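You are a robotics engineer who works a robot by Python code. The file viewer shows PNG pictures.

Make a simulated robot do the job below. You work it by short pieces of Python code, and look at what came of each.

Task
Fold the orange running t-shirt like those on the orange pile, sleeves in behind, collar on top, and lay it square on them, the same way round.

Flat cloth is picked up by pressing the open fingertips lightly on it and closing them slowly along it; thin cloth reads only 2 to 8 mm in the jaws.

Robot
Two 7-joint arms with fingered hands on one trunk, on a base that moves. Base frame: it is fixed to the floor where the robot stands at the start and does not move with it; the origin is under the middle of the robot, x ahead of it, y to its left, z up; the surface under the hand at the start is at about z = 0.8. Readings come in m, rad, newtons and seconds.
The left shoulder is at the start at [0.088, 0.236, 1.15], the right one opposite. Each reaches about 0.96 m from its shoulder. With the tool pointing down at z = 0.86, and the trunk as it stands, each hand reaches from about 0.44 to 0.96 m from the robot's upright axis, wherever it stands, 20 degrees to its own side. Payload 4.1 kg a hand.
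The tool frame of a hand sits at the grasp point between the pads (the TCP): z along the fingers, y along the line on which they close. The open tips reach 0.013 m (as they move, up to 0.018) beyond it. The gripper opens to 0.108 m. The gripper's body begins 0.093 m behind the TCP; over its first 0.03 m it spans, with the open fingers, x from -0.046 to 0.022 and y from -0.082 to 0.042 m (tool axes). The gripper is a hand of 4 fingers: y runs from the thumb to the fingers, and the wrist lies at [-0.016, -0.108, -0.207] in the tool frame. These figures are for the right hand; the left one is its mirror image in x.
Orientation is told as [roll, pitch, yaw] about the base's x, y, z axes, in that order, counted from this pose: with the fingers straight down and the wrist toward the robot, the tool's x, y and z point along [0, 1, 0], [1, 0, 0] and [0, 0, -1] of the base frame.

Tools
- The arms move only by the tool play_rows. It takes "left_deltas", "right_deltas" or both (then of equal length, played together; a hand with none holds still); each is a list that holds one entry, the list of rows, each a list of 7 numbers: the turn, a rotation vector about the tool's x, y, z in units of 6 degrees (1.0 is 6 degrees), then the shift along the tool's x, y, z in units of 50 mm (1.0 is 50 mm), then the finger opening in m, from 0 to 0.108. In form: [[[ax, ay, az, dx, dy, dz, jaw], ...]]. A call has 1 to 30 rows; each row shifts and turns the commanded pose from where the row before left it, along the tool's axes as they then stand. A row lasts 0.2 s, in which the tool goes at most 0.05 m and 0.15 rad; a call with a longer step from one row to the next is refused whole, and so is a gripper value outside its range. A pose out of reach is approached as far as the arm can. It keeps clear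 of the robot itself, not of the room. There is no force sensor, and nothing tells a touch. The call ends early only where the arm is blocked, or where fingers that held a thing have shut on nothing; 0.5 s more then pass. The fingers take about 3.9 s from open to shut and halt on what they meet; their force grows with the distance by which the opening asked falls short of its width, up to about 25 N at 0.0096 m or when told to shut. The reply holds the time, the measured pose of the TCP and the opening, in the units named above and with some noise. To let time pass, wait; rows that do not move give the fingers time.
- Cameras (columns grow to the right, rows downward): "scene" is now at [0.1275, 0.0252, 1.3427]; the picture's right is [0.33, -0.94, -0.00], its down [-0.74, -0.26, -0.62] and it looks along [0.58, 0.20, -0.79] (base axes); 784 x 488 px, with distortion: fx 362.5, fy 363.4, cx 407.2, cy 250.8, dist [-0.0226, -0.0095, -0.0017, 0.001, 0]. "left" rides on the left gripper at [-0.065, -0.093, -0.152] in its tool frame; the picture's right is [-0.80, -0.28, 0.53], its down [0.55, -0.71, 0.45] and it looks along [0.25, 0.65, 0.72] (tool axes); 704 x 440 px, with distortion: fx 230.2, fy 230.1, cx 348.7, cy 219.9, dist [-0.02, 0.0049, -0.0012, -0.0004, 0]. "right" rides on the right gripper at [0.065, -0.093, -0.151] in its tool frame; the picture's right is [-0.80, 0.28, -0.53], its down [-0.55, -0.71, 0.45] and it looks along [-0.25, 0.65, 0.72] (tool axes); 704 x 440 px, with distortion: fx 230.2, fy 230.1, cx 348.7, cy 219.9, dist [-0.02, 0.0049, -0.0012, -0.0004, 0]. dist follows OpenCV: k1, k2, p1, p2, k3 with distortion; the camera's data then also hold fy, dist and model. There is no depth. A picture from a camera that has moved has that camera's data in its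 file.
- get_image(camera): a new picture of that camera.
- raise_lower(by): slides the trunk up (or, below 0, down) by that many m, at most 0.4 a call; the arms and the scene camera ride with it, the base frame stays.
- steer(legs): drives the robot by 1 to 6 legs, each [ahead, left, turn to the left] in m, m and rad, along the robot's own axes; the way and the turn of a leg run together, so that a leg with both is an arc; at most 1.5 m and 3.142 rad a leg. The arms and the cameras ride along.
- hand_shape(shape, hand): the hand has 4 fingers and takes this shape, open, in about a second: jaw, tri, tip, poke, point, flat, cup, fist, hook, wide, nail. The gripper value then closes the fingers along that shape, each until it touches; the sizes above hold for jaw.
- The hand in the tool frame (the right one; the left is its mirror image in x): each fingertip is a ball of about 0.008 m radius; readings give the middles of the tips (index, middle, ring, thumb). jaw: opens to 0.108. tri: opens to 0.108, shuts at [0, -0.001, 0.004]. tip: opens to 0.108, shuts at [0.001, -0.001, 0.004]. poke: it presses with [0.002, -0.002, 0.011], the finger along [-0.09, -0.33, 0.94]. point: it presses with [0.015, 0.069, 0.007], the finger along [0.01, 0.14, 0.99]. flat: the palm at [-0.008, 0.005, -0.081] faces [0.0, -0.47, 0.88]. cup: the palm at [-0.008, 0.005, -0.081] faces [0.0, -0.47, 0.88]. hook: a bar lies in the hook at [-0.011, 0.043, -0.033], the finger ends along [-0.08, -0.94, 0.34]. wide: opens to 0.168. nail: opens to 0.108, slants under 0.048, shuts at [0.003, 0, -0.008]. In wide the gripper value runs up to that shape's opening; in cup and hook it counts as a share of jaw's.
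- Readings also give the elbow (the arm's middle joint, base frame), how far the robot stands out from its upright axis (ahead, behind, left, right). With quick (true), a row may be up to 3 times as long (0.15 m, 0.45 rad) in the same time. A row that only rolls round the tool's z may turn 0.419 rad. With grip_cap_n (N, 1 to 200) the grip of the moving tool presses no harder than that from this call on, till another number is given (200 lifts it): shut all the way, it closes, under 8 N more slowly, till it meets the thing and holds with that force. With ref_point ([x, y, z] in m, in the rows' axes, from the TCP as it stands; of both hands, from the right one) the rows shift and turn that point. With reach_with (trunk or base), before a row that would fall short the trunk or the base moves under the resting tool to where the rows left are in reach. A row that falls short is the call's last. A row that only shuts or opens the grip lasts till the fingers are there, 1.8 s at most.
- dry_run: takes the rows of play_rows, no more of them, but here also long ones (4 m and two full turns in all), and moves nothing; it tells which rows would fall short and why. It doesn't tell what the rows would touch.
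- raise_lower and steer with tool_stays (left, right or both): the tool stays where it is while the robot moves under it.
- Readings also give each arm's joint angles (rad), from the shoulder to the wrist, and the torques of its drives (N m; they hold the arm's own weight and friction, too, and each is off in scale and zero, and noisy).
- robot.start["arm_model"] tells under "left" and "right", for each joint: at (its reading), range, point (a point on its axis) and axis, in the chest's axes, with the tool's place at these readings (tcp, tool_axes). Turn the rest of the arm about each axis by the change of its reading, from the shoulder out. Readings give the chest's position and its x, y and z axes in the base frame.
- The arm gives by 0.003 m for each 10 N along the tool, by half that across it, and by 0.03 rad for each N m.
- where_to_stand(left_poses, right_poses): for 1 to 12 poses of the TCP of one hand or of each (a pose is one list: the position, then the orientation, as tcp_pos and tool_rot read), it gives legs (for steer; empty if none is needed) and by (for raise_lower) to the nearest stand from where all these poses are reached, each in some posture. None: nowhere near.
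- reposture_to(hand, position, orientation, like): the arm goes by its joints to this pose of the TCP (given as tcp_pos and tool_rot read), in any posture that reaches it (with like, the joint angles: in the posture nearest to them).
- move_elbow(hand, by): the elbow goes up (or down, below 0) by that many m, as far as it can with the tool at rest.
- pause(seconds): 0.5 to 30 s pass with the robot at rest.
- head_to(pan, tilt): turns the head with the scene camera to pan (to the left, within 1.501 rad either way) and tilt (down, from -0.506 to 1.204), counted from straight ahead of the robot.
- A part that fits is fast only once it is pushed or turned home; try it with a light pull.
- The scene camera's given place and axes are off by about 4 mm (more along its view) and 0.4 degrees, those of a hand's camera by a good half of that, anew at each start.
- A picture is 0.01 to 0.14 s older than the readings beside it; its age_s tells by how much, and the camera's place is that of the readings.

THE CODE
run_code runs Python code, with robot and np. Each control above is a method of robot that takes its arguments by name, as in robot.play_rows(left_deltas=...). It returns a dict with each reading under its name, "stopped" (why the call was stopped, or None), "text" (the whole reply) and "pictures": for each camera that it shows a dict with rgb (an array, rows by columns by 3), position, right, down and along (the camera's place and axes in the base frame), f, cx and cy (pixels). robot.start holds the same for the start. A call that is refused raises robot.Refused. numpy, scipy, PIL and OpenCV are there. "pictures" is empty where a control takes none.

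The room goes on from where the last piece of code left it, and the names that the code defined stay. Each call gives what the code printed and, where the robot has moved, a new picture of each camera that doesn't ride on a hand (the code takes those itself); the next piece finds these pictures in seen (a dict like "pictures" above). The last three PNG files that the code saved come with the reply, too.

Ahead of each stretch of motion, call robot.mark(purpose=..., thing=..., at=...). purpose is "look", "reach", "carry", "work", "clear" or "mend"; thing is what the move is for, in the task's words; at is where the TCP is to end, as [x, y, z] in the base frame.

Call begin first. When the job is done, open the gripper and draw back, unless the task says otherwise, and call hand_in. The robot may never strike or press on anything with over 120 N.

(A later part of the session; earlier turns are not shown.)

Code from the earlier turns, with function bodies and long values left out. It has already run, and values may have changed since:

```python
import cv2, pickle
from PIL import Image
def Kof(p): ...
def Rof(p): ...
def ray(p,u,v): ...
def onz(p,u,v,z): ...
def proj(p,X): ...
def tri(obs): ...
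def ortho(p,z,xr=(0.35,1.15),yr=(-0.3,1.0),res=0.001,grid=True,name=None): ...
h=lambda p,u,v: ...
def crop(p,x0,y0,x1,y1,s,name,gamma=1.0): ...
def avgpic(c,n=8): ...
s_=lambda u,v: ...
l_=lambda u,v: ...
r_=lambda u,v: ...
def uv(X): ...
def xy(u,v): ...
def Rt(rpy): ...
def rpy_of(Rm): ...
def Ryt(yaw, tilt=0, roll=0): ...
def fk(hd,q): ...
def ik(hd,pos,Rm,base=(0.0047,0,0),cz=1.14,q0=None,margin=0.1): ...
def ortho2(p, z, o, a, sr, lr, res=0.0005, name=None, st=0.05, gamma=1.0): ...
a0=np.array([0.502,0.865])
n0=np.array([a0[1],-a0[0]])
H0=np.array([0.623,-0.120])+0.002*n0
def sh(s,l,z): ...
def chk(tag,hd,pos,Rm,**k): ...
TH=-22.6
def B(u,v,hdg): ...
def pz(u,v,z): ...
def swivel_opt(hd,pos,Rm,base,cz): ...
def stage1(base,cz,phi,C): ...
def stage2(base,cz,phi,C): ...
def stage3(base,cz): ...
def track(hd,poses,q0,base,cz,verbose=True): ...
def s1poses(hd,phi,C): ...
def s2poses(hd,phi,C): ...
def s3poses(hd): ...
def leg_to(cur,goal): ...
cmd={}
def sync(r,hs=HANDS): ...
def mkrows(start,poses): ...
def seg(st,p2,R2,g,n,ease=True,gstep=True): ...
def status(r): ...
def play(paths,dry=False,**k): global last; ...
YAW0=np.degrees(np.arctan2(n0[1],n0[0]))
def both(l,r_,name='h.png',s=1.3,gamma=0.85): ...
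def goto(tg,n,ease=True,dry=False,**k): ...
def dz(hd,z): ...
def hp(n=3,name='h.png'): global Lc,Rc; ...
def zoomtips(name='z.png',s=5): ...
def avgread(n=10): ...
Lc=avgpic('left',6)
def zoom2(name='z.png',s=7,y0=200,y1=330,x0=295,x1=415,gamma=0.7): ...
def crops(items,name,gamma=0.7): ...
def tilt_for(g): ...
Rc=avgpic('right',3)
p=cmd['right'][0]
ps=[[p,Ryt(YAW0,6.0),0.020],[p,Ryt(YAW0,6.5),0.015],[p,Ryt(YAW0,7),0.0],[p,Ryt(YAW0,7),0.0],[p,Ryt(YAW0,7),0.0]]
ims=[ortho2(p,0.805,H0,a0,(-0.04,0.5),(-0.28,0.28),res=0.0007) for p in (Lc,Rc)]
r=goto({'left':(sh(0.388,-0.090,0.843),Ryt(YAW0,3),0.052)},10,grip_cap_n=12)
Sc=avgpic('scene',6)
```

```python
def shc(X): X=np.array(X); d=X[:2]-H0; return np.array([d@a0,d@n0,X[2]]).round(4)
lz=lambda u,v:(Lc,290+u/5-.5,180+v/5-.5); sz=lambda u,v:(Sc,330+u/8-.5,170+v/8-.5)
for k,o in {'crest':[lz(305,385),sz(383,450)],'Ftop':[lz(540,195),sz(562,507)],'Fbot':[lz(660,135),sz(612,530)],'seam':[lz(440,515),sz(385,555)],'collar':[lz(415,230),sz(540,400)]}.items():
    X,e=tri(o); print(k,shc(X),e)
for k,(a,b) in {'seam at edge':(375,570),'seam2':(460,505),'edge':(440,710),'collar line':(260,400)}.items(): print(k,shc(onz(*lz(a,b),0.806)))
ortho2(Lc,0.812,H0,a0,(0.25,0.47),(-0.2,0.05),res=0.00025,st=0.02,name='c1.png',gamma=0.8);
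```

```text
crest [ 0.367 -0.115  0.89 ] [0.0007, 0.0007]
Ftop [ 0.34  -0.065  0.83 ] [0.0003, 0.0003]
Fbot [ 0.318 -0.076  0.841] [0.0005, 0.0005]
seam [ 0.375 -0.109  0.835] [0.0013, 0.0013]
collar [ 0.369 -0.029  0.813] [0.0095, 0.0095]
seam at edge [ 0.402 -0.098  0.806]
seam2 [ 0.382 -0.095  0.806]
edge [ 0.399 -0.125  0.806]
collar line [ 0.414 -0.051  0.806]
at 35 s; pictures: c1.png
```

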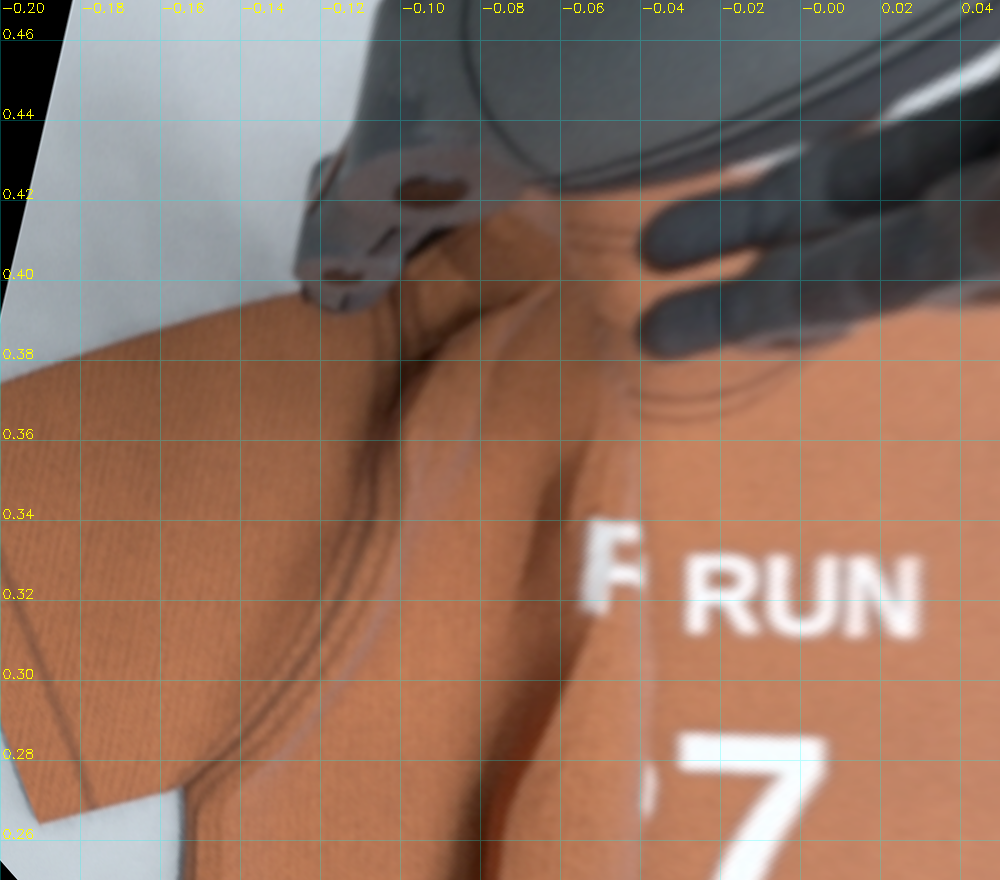

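```python
gL=sh(0.383,-0.081,0.8125)
p1=seg(cmd['left'],[gL[0],gL[1],0.838],Ryt(YAW0,3.5),0.044,2)
p2=seg(p1[-1],gL,Ryt(YAW0,3.5),0.044,5)
r=play({'left':p1+p2})
La=avgpic('left',3)
ps=[[gL+np.array([0,0,-0.0005]),Ryt(YAW0,tilt_for(g)),g] for g in (0.040,0.036,0.032,0.028,0.024)]
r=play({'left':ps})
Lb=avgpic('left',3)
crops([(La,290,180,460,370,5),(Lb,290,180,460,370,5)],'z.png')
```

```text
t 36.5 stopped: None
 left p [0.7473, 0.2506, 0.8154] err mm [ 0.4 -0.4  2.9] deg [ 0.1 -0.1 -0.2] grip 0.0446 tipz [0.8055, 0.8051, 0.8099, 0.8034]
    q [ 0.46  0.87 -0.89  1.82  0.33 -0.95  0.96] tau [13.9  9.4  5.   2.8 -0.6  0.5  0.3] elb [-0.21  0.7 ] 1.048
 right p [0.555, -0.0417, 0.8494] err mm [-0.3 -0.3  0.4] deg [-0.1 -0.2  0.1] grip 0.0068 tipz [0.8387, 0.8377, 0.8414, 0.8401]
    q [ 0.62  0.53 -1.16  1.97  0.05 -1.59  1.47] tau [15.6  4.4  9.2  8.5 -1.5  0.   0.1] elb [-0.14 -0.19] 1.003
t 38.0 stopped: None
 left p [0.747, 0.2509, 0.8129] err mm [ 0.1 -0.1  0.9] deg [-0.1 -0.   0.3] grip 0.0204 tipz [0.8027, 0.8031, 0.8058, 0.8028]
    q [ 0.43  0.86 -0.87  1.82  0.27 -0.93  0.98] tau [14.7  9.3  6.7  3.3 -1.1  0.7  0.2] elb [-0.21  0.69] 1.041
 right p [0.5552, -0.0416, 0.8495] err mm [-0.1 -0.2  0.5] deg [-0.2 -0.1  0.1] grip 0.0068 tipz [0.8388, 0.8378, 0.8416, 0.8402]
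    q [ 0.62  0.53 -1.16  1.97  0.05 -1.59  1.47] tau [15.1  4.9  8.8  8.  -1.7  0.  -0. ] elb [-0.14 -0.19] 1.003
at 38 s; pictures: scene, z.png
```

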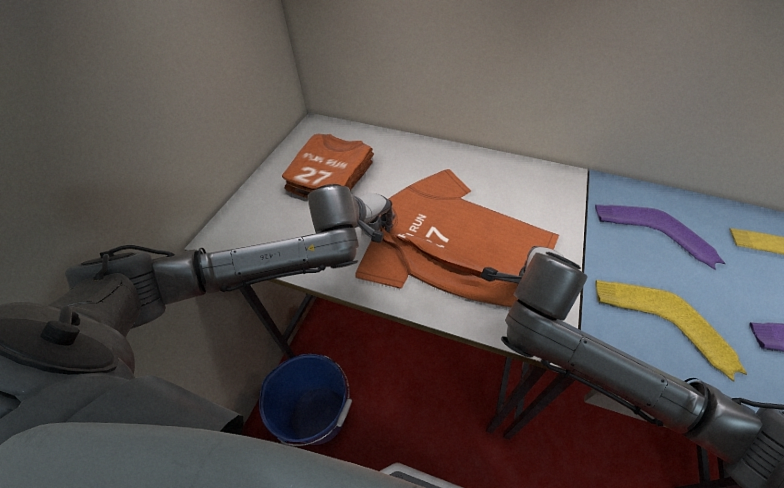

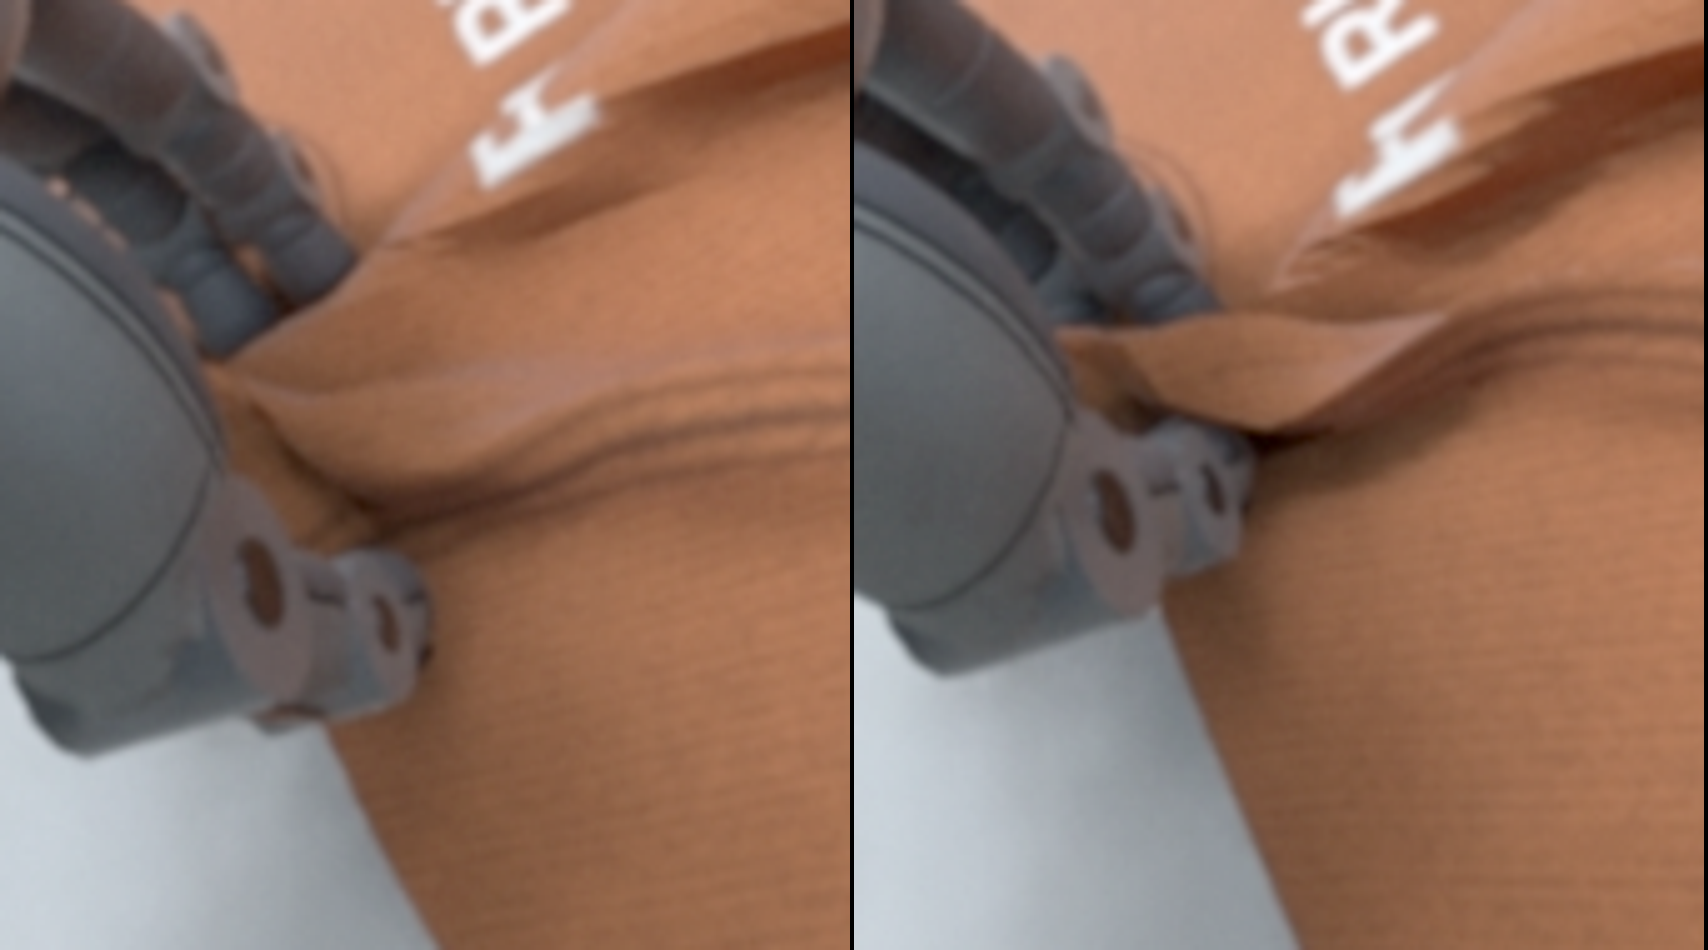

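```python
p=cmd['left'][0]
ps=[[p,Ryt(YAW0,6.0),0.016],[p,Ryt(YAW0,7),0.0],[p,Ryt(YAW0,7),0.0],[p,Ryt(YAW0,7),0.0]]
r=play({'left':ps},grip_cap_n=12)
robot.mark(purpose='work',thing='orange running t-shirt: lift by the near fold line so the near sleeve hangs behind',at=sh(0.383,-0.085,1.13).tolist())
r=goto({'left':(sh(0.384,-0.081,0.94),Ryt(YAW0,3),0),'right':(sh(0.032,-0.090,0.94),Ryt(YAW0,3),0)},12)
hp(); zoom2(y0=180,y1=370,x0=290,x1=460,s=5)
Sc=avgpic('scene',3); crop(Sc,260,110,620,380,4,'c1.png',0.8)
```

```text
t 39.3 stopped: None
 left p [0.7468, 0.2508, 0.8138] err mm [-0.1 -0.2  1.8] deg [ 0.1  0.3 -0.2] grip 0.0094 tipz [0.8026, 0.8035, 0.8064, 0.8034]
    q [ 0.41  0.86 -0.87  1.82  0.24 -0.91  0.98] tau [13.7 10.   5.7  3.1 -0.7  0.5  0.2] elb [-0.22  0.7 ] 1.038
 right p [0.5551, -0.0416, 0.8495] err mm [-0.2 -0.2  0.5] deg [-0.1 -0.2  0.1] grip 0.007 tipz [0.8388, 0.8378, 0.8415, 0.8402]
    q [ 0.62  0.53 -1.16  1.97  0.05 -1.59  1.47] tau [15.2  4.6  8.8  8.4 -1.6 -0.   0.1] elb [-0.14 -0.19] 1.003
t 42.2 stopped: None
 left p [0.7469, 0.2516, 0.94] err mm [-0.5 -0.2  0. ] deg [-0.2  0.  -0.1] grip 0.0076 tipz [0.9284, 0.9289, 0.9314, 0.9303]
    q [ 0.58  1.02 -0.81  2.06  0.55 -1.16  0.97] tau [17.5 10.6  8.1  2.3 -1.3  0.8  0.3] elb [-0.18  0.73] 1.112
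 right p [0.563, -0.0484, 0.9399] err mm [ 0.1 -0.3 -0.1] deg [-0.1 -0.   0.1] grip 0.0068 tipz [0.929, 0.928, 0.9319, 0.9307]
    q [ 0.74  0.55 -1.05  2.11  0.22 -1.77  1.43] tau [16.8  6.4  9.2  6.7 -1.6 -0.  -0. ] elb [-0.1  -0.19] 1.038
at 43 s; pictures: scene, h.png, z.png, c1.png
```

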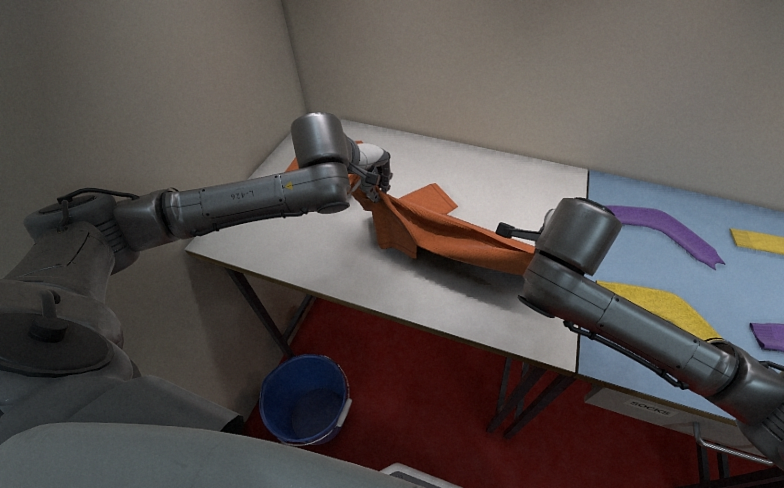

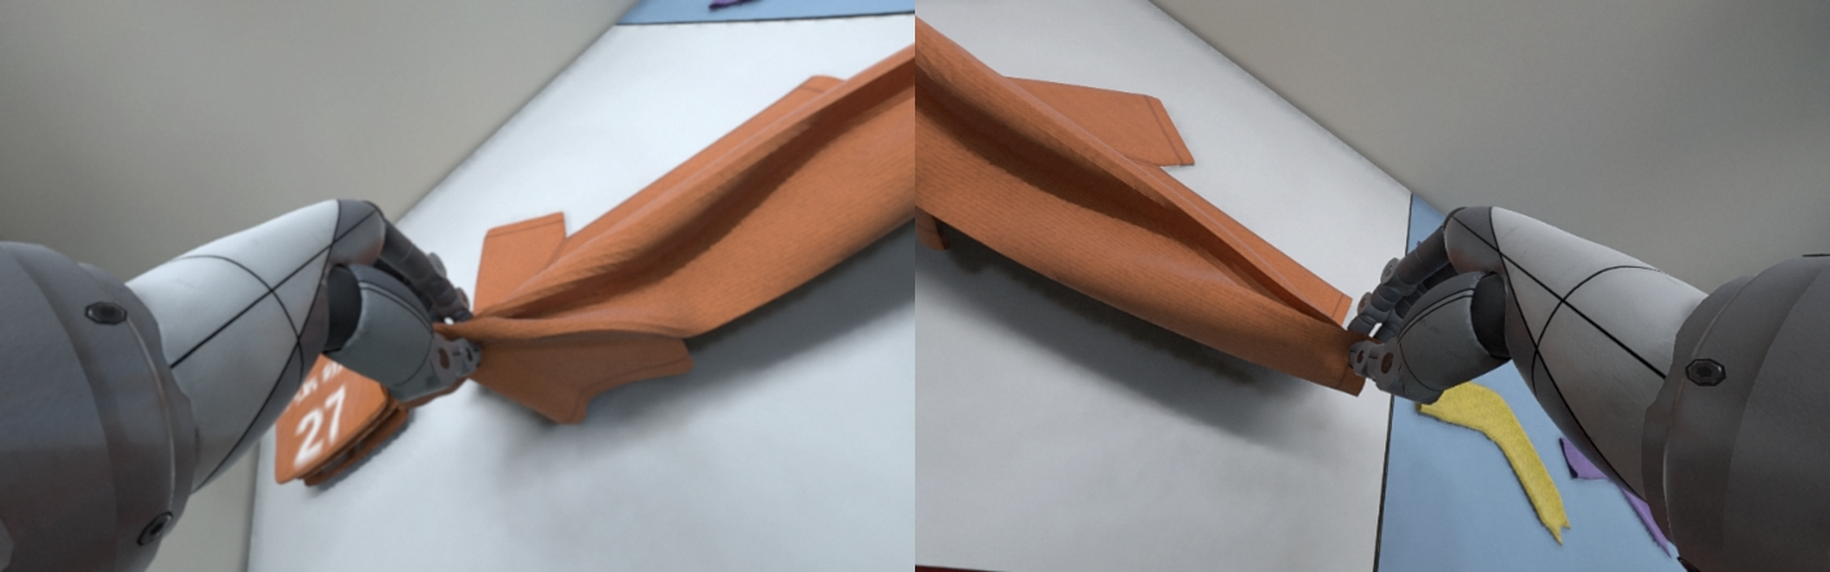

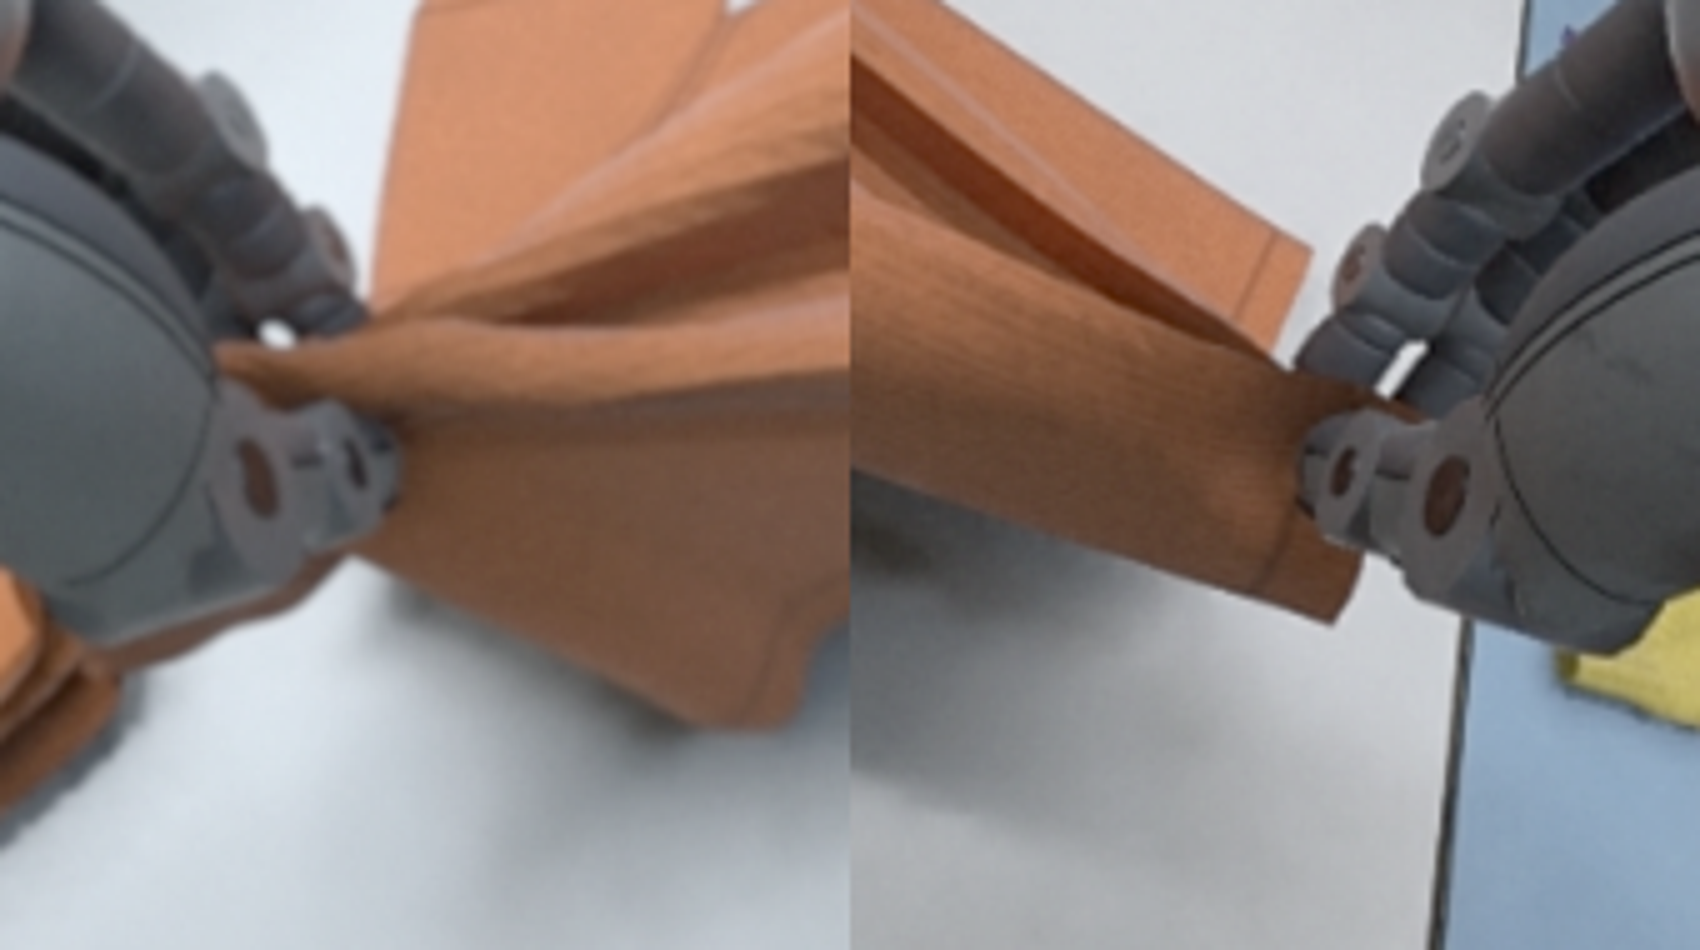

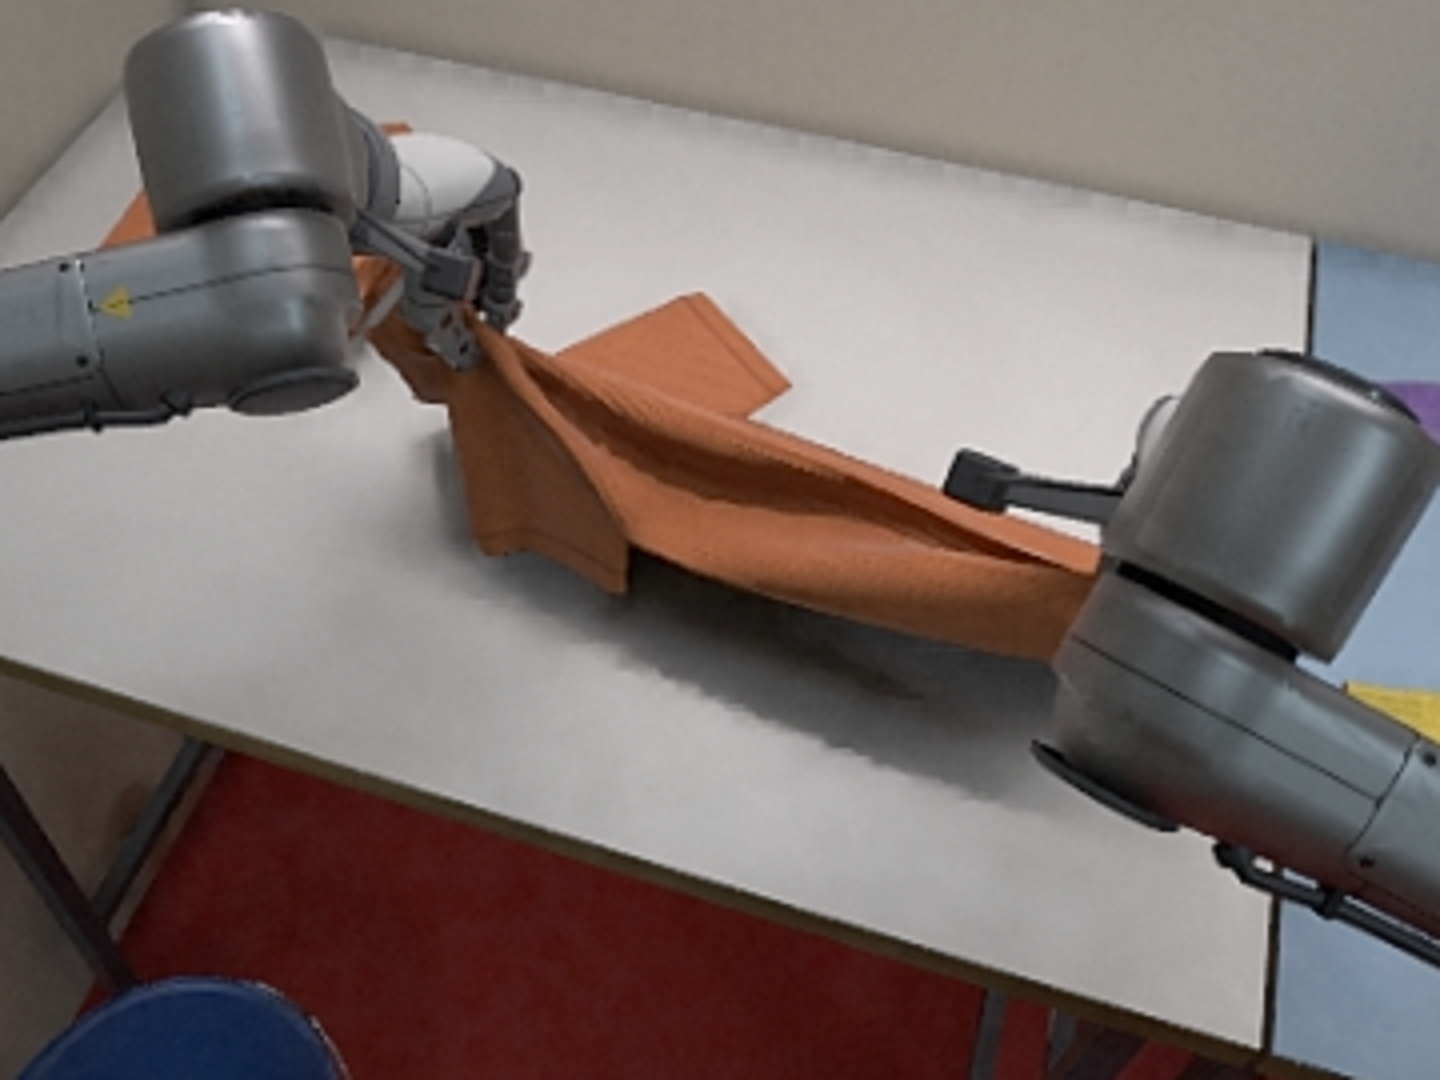

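```python
PHI=72; Cs=xy(0.25,0.26); YAW1=PHI-90+TH
n1=np.array([np.cos(np.radians(YAW1)),np.sin(np.radians(YAW1))]); a1=np.array([-n1[1],n1[0]])
H1=Cs-0.2235*a1
def st1(s,l,z): return np.array([*(H1+s*a1+l*n1),z])
def st1c(X): X=np.array(X); d=X[:2]-H1; return np.array([d@a1,d@n1,X[2]]).round(4)
sR,sL=0.030,0.385
tg={'left':(st1(sL,-0.12,1.135),Ryt(YAW1,3),0),'right':(st1(sR,-0.12,1.135),Ryt(YAW1+4,3),0)}
goto(tg,14,dry=True);
```

```text
every row is in reach
left fingertips at the last pose, as now bent (base frame): [[0.745, 0.226, 1.131], [0.757, 0.24, 1.131], [0.764, 0.257, 1.134], [0.735, 0.244, 1.132]]
right fingertips at the last pose, as now bent (base frame): [[0.524, -0.03, 1.132], [0.514, -0.045, 1.132], [0.499, -0.055, 1.134], [0.506, -0.025, 1.134]]
at 43 s; pictures: scene
```

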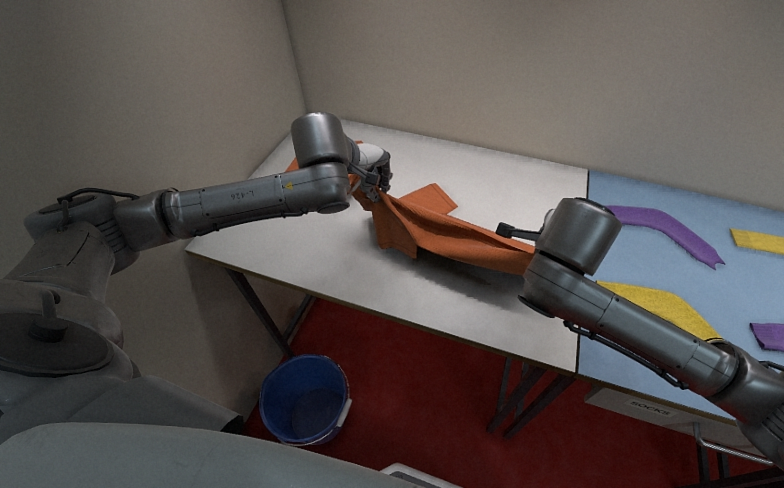

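```python
r=goto(tg,14)
hp()
Sc=avgpic('scene',4); crop(Sc,260,60,620,380,4,'c1.png',0.7)
```

```text
t 46.9 stopped: None
 left p [0.7419, 0.2394, 1.1353] err mm [ 0.2 -0.3  0.3] deg [-0.1  0.2  0.3] grip 0.0074 tipz [1.1237, 1.1241, 1.1267, 1.1256]
    q [ 0.9   1.18 -0.66  2.17  1.06 -1.32  0.8 ] tau [17.9 10.1  8.5 -0.8 -1.4  0.9  0.3] elb [-0.15  0.74] 1.227
 right p [0.5102, -0.0298, 1.1346] err mm [-0.5  0.1 -0.4] deg [-0.2 -0.1 -0. ] grip 0.0066 tipz [1.1231, 1.1227, 1.1266, 1.1243]
    q [ 1.34  0.79 -1.12  2.47  0.96 -2.02  2.  ] tau [17.5  7.2 10.5  1.7 -1.6 -0.5  0.1] elb [-0.01 -0.21] 1.268
at 47 s; pictures: scene, h.png, c1.png
```

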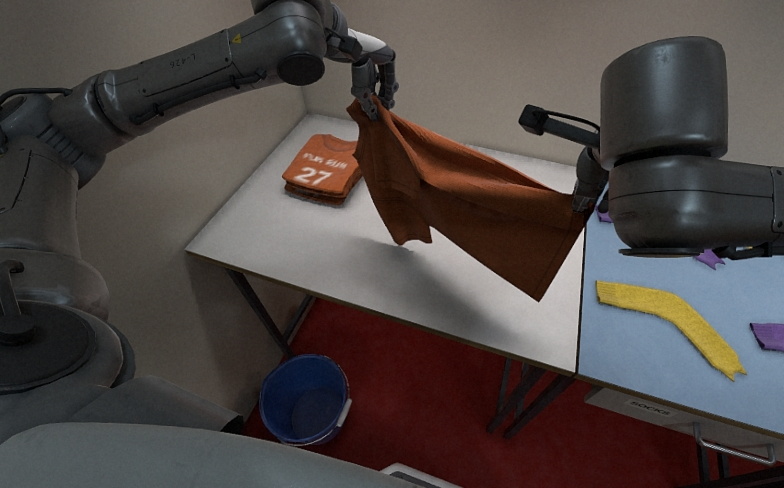

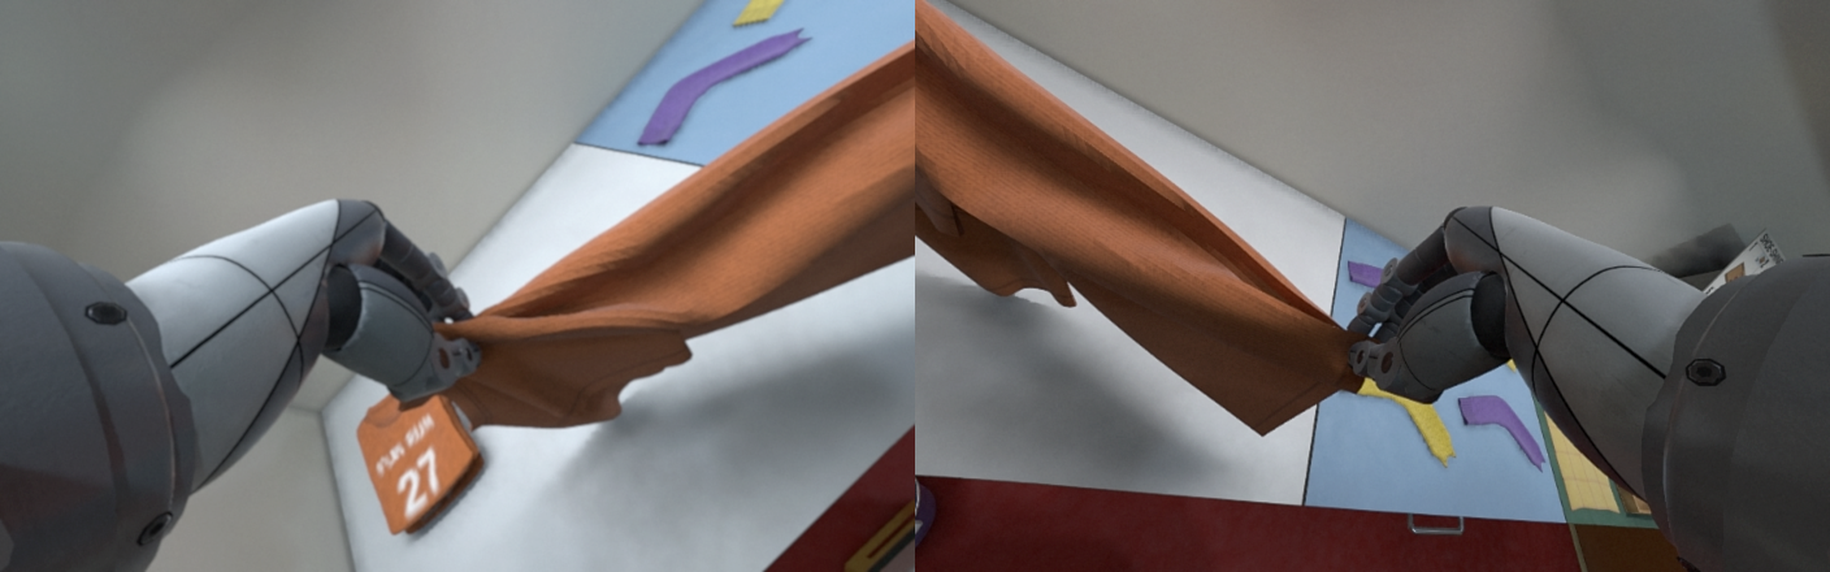

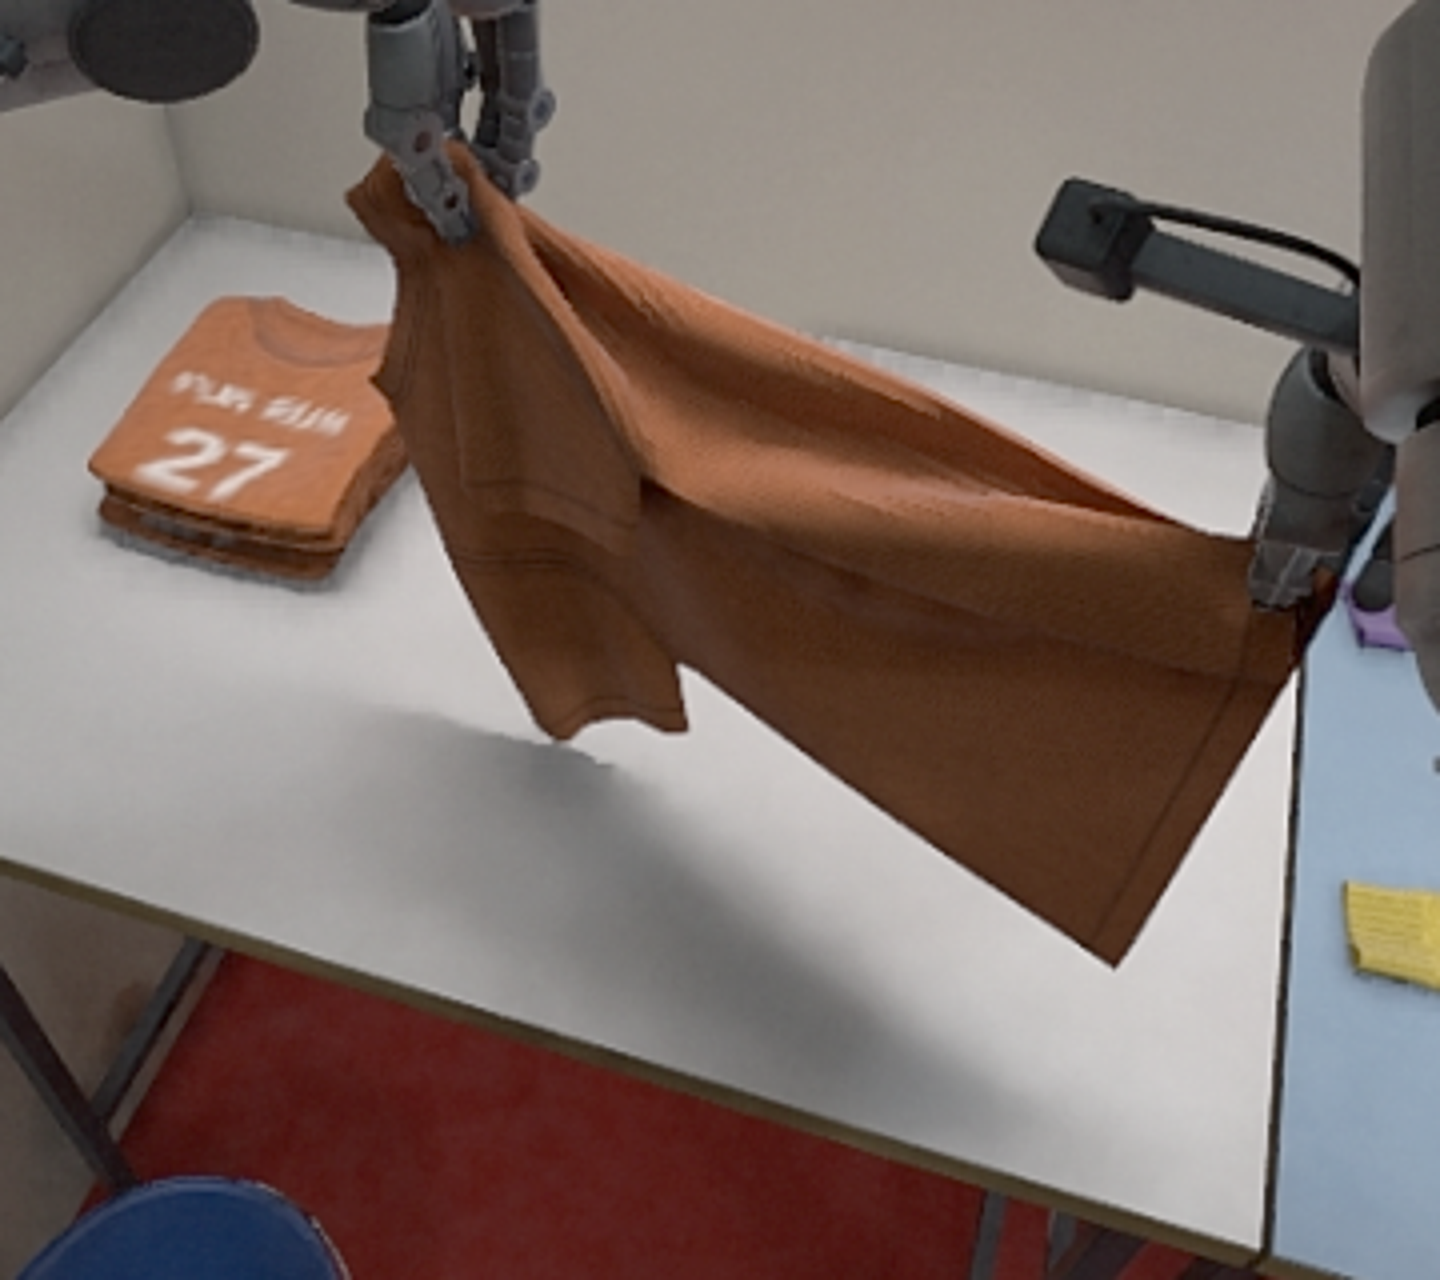

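```python
def orthov(p,o,a,sr,zr,res=0.0005,name=None,st=0.05,gamma=0.6):
    ss=np.arange(sr[1],sr[0],-res); zs=np.arange(zr[1],zr[0],-res)
    Sg,Zg=np.meshgrid(ss,zs)
    XY=o+Sg[...,None]*a
    q=proj(p,np.concatenate([XY.reshape(-1,2),Zg.reshape(-1,1)],1)).astype(np.float32)
    src=(255*(p['rgb']/255.)**gamma).astype(np.uint8)
    im=np.ascontiguousarray(cv2.remap(src,q[:,0].reshape(Sg.shape),q[:,1].reshape(Sg.shape),cv2.INTER_CUBIC))
    ov=im.copy()
    rs=[(x,int(round((zr[1]-x)/res))) for x in np.arange(np.ceil(zr[0]/st)*st,zr[1],st)]
    cs=[(y,int(round((sr[1]-y)/res))) for y in np.arange(np.ceil(sr[0]/st)*st,sr[1],st)]
    for x,r_ in rs: cv2.line(ov,(0,r_),(im.shape[1],r_),(0,255,255),1)
    for y,c in cs: cv2.line(ov,(c,0),(c,im.shape[0]),(0,255,255),1)
    im=cv2.addWeighted(im,0.75,ov,0.25,0)
    for x,r_ in rs: cv2.putText(im,f'{x:.2f}',(2,r_-2),0,0.45,(255,255,0),1)
    for y,c in cs: cv2.putText(im,f'{y:.2f}',(c+1,12),0,0.45,(255,255,0),1)
    if name: Image.fromarray(im).save(name)
    return im
orthov(Sc,H1-0.116*n1,a1,(-0.05,0.5),(0.78,1.2),name='c1.png');
s4=lambda u,v:(Sc,260+u/4-.5,60+v/4-.5); lh=lambda u,v:(Lc,u/1.3-.5,v/1.3-.5); rh=lambda u,v:(Rc,u/1.3-704-.5,v/1.3-.5)
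for k,o in {'B hem corner':[s4(1116,968),rh(1263,436)],'B cuff low':[s4(688,731),rh(1074,306)],'B tip':[s4(558,742),rh(1003,296)],'A cuff':[s4(636,555),lh(690,360),rh(960,236)],'A pit':[s4(641,475),lh(686,337)]}.items():
    X,e=tri(o); print(k,st1c(X),e)
```

```text
B hem corner [ 0.016 -0.14   0.923] [0.0013, 0.0013]
B cuff low [ 0.258 -0.115  0.882] [0.0016, 0.0016]
B tip [ 0.335 -0.128  0.827] [0.0026, 0.0026]
A cuff [ 0.269 -0.156  1.032] [0.0023, 0.0014, 0.002]
A pit [ 0.27  -0.154  1.077] [0.0022, 0.0022]
at 47 s; pictures: c1.png
```

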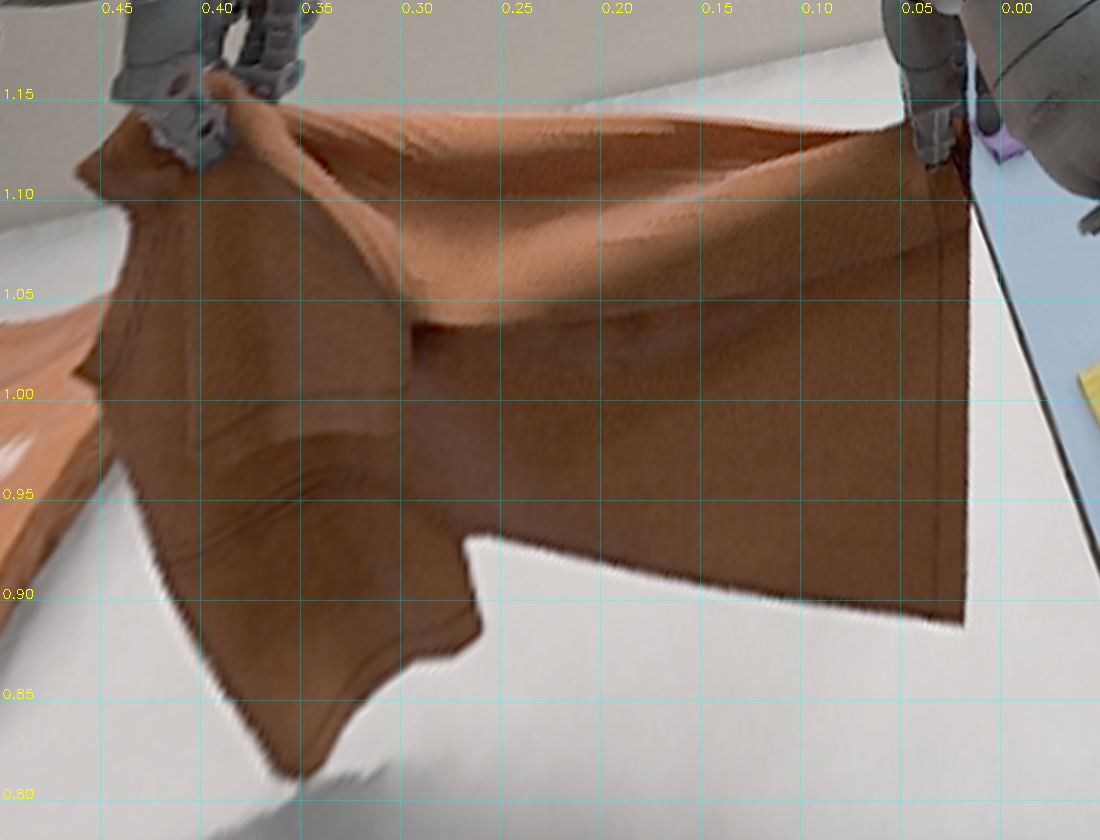

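```python
robot.mark(purpose='work',thing='orange running t-shirt: lay the far sleeve and side down, to end behind the body',at=st1(sL,0.105,0.945).tolist())
tg={'left':(st1(sL,0.105,0.945),Ryt(YAW1,5),0),'right':(st1(sR,0.105,0.945),Ryt(YAW1,5),0)}
r=goto(tg,16)
hp()
Sc=avgpic('scene',4); crop(Sc,290,90,650,370,4,'c1.png',0.7)
ortho2(Sc,0.804,H1,a1,(-0.05,0.5),(-0.2,0.25),res=0.0006,name='c2.png',gamma=0.7);
```

```text
t 51.8 stopped: None
 left p [0.9128, 0.0928, 0.945] err mm [ 0.3 -0.5  0. ] deg [ 0.3 -0.1 -0.1] grip 0.0074 tipz [0.9337, 0.9343, 0.9368, 0.9346]
    q [ 1.02  0.61 -0.92  1.21  0.83 -0.9   0.47] tau [26.5  8.7  7.3  2.3 -1.1  1.1  0.3] elb [-0.03  0.57] 1.137
 right p [0.6814, -0.1764, 0.9446] err mm [-0.1 -0.1 -0.4] deg [0.2 0.2 0.1] grip 0.0068 tipz [0.9334, 0.933, 0.9367, 0.935]
    q [ 1.21  0.76 -1.47  1.71  0.58 -1.32  1.75] tau [22.2  9.3 11.8  2.6 -1.6 -0.3  0.1] elb [-0.02 -0.21] 1.208
at 52 s; pictures: scene, h.png, c1.png, c2.png
```

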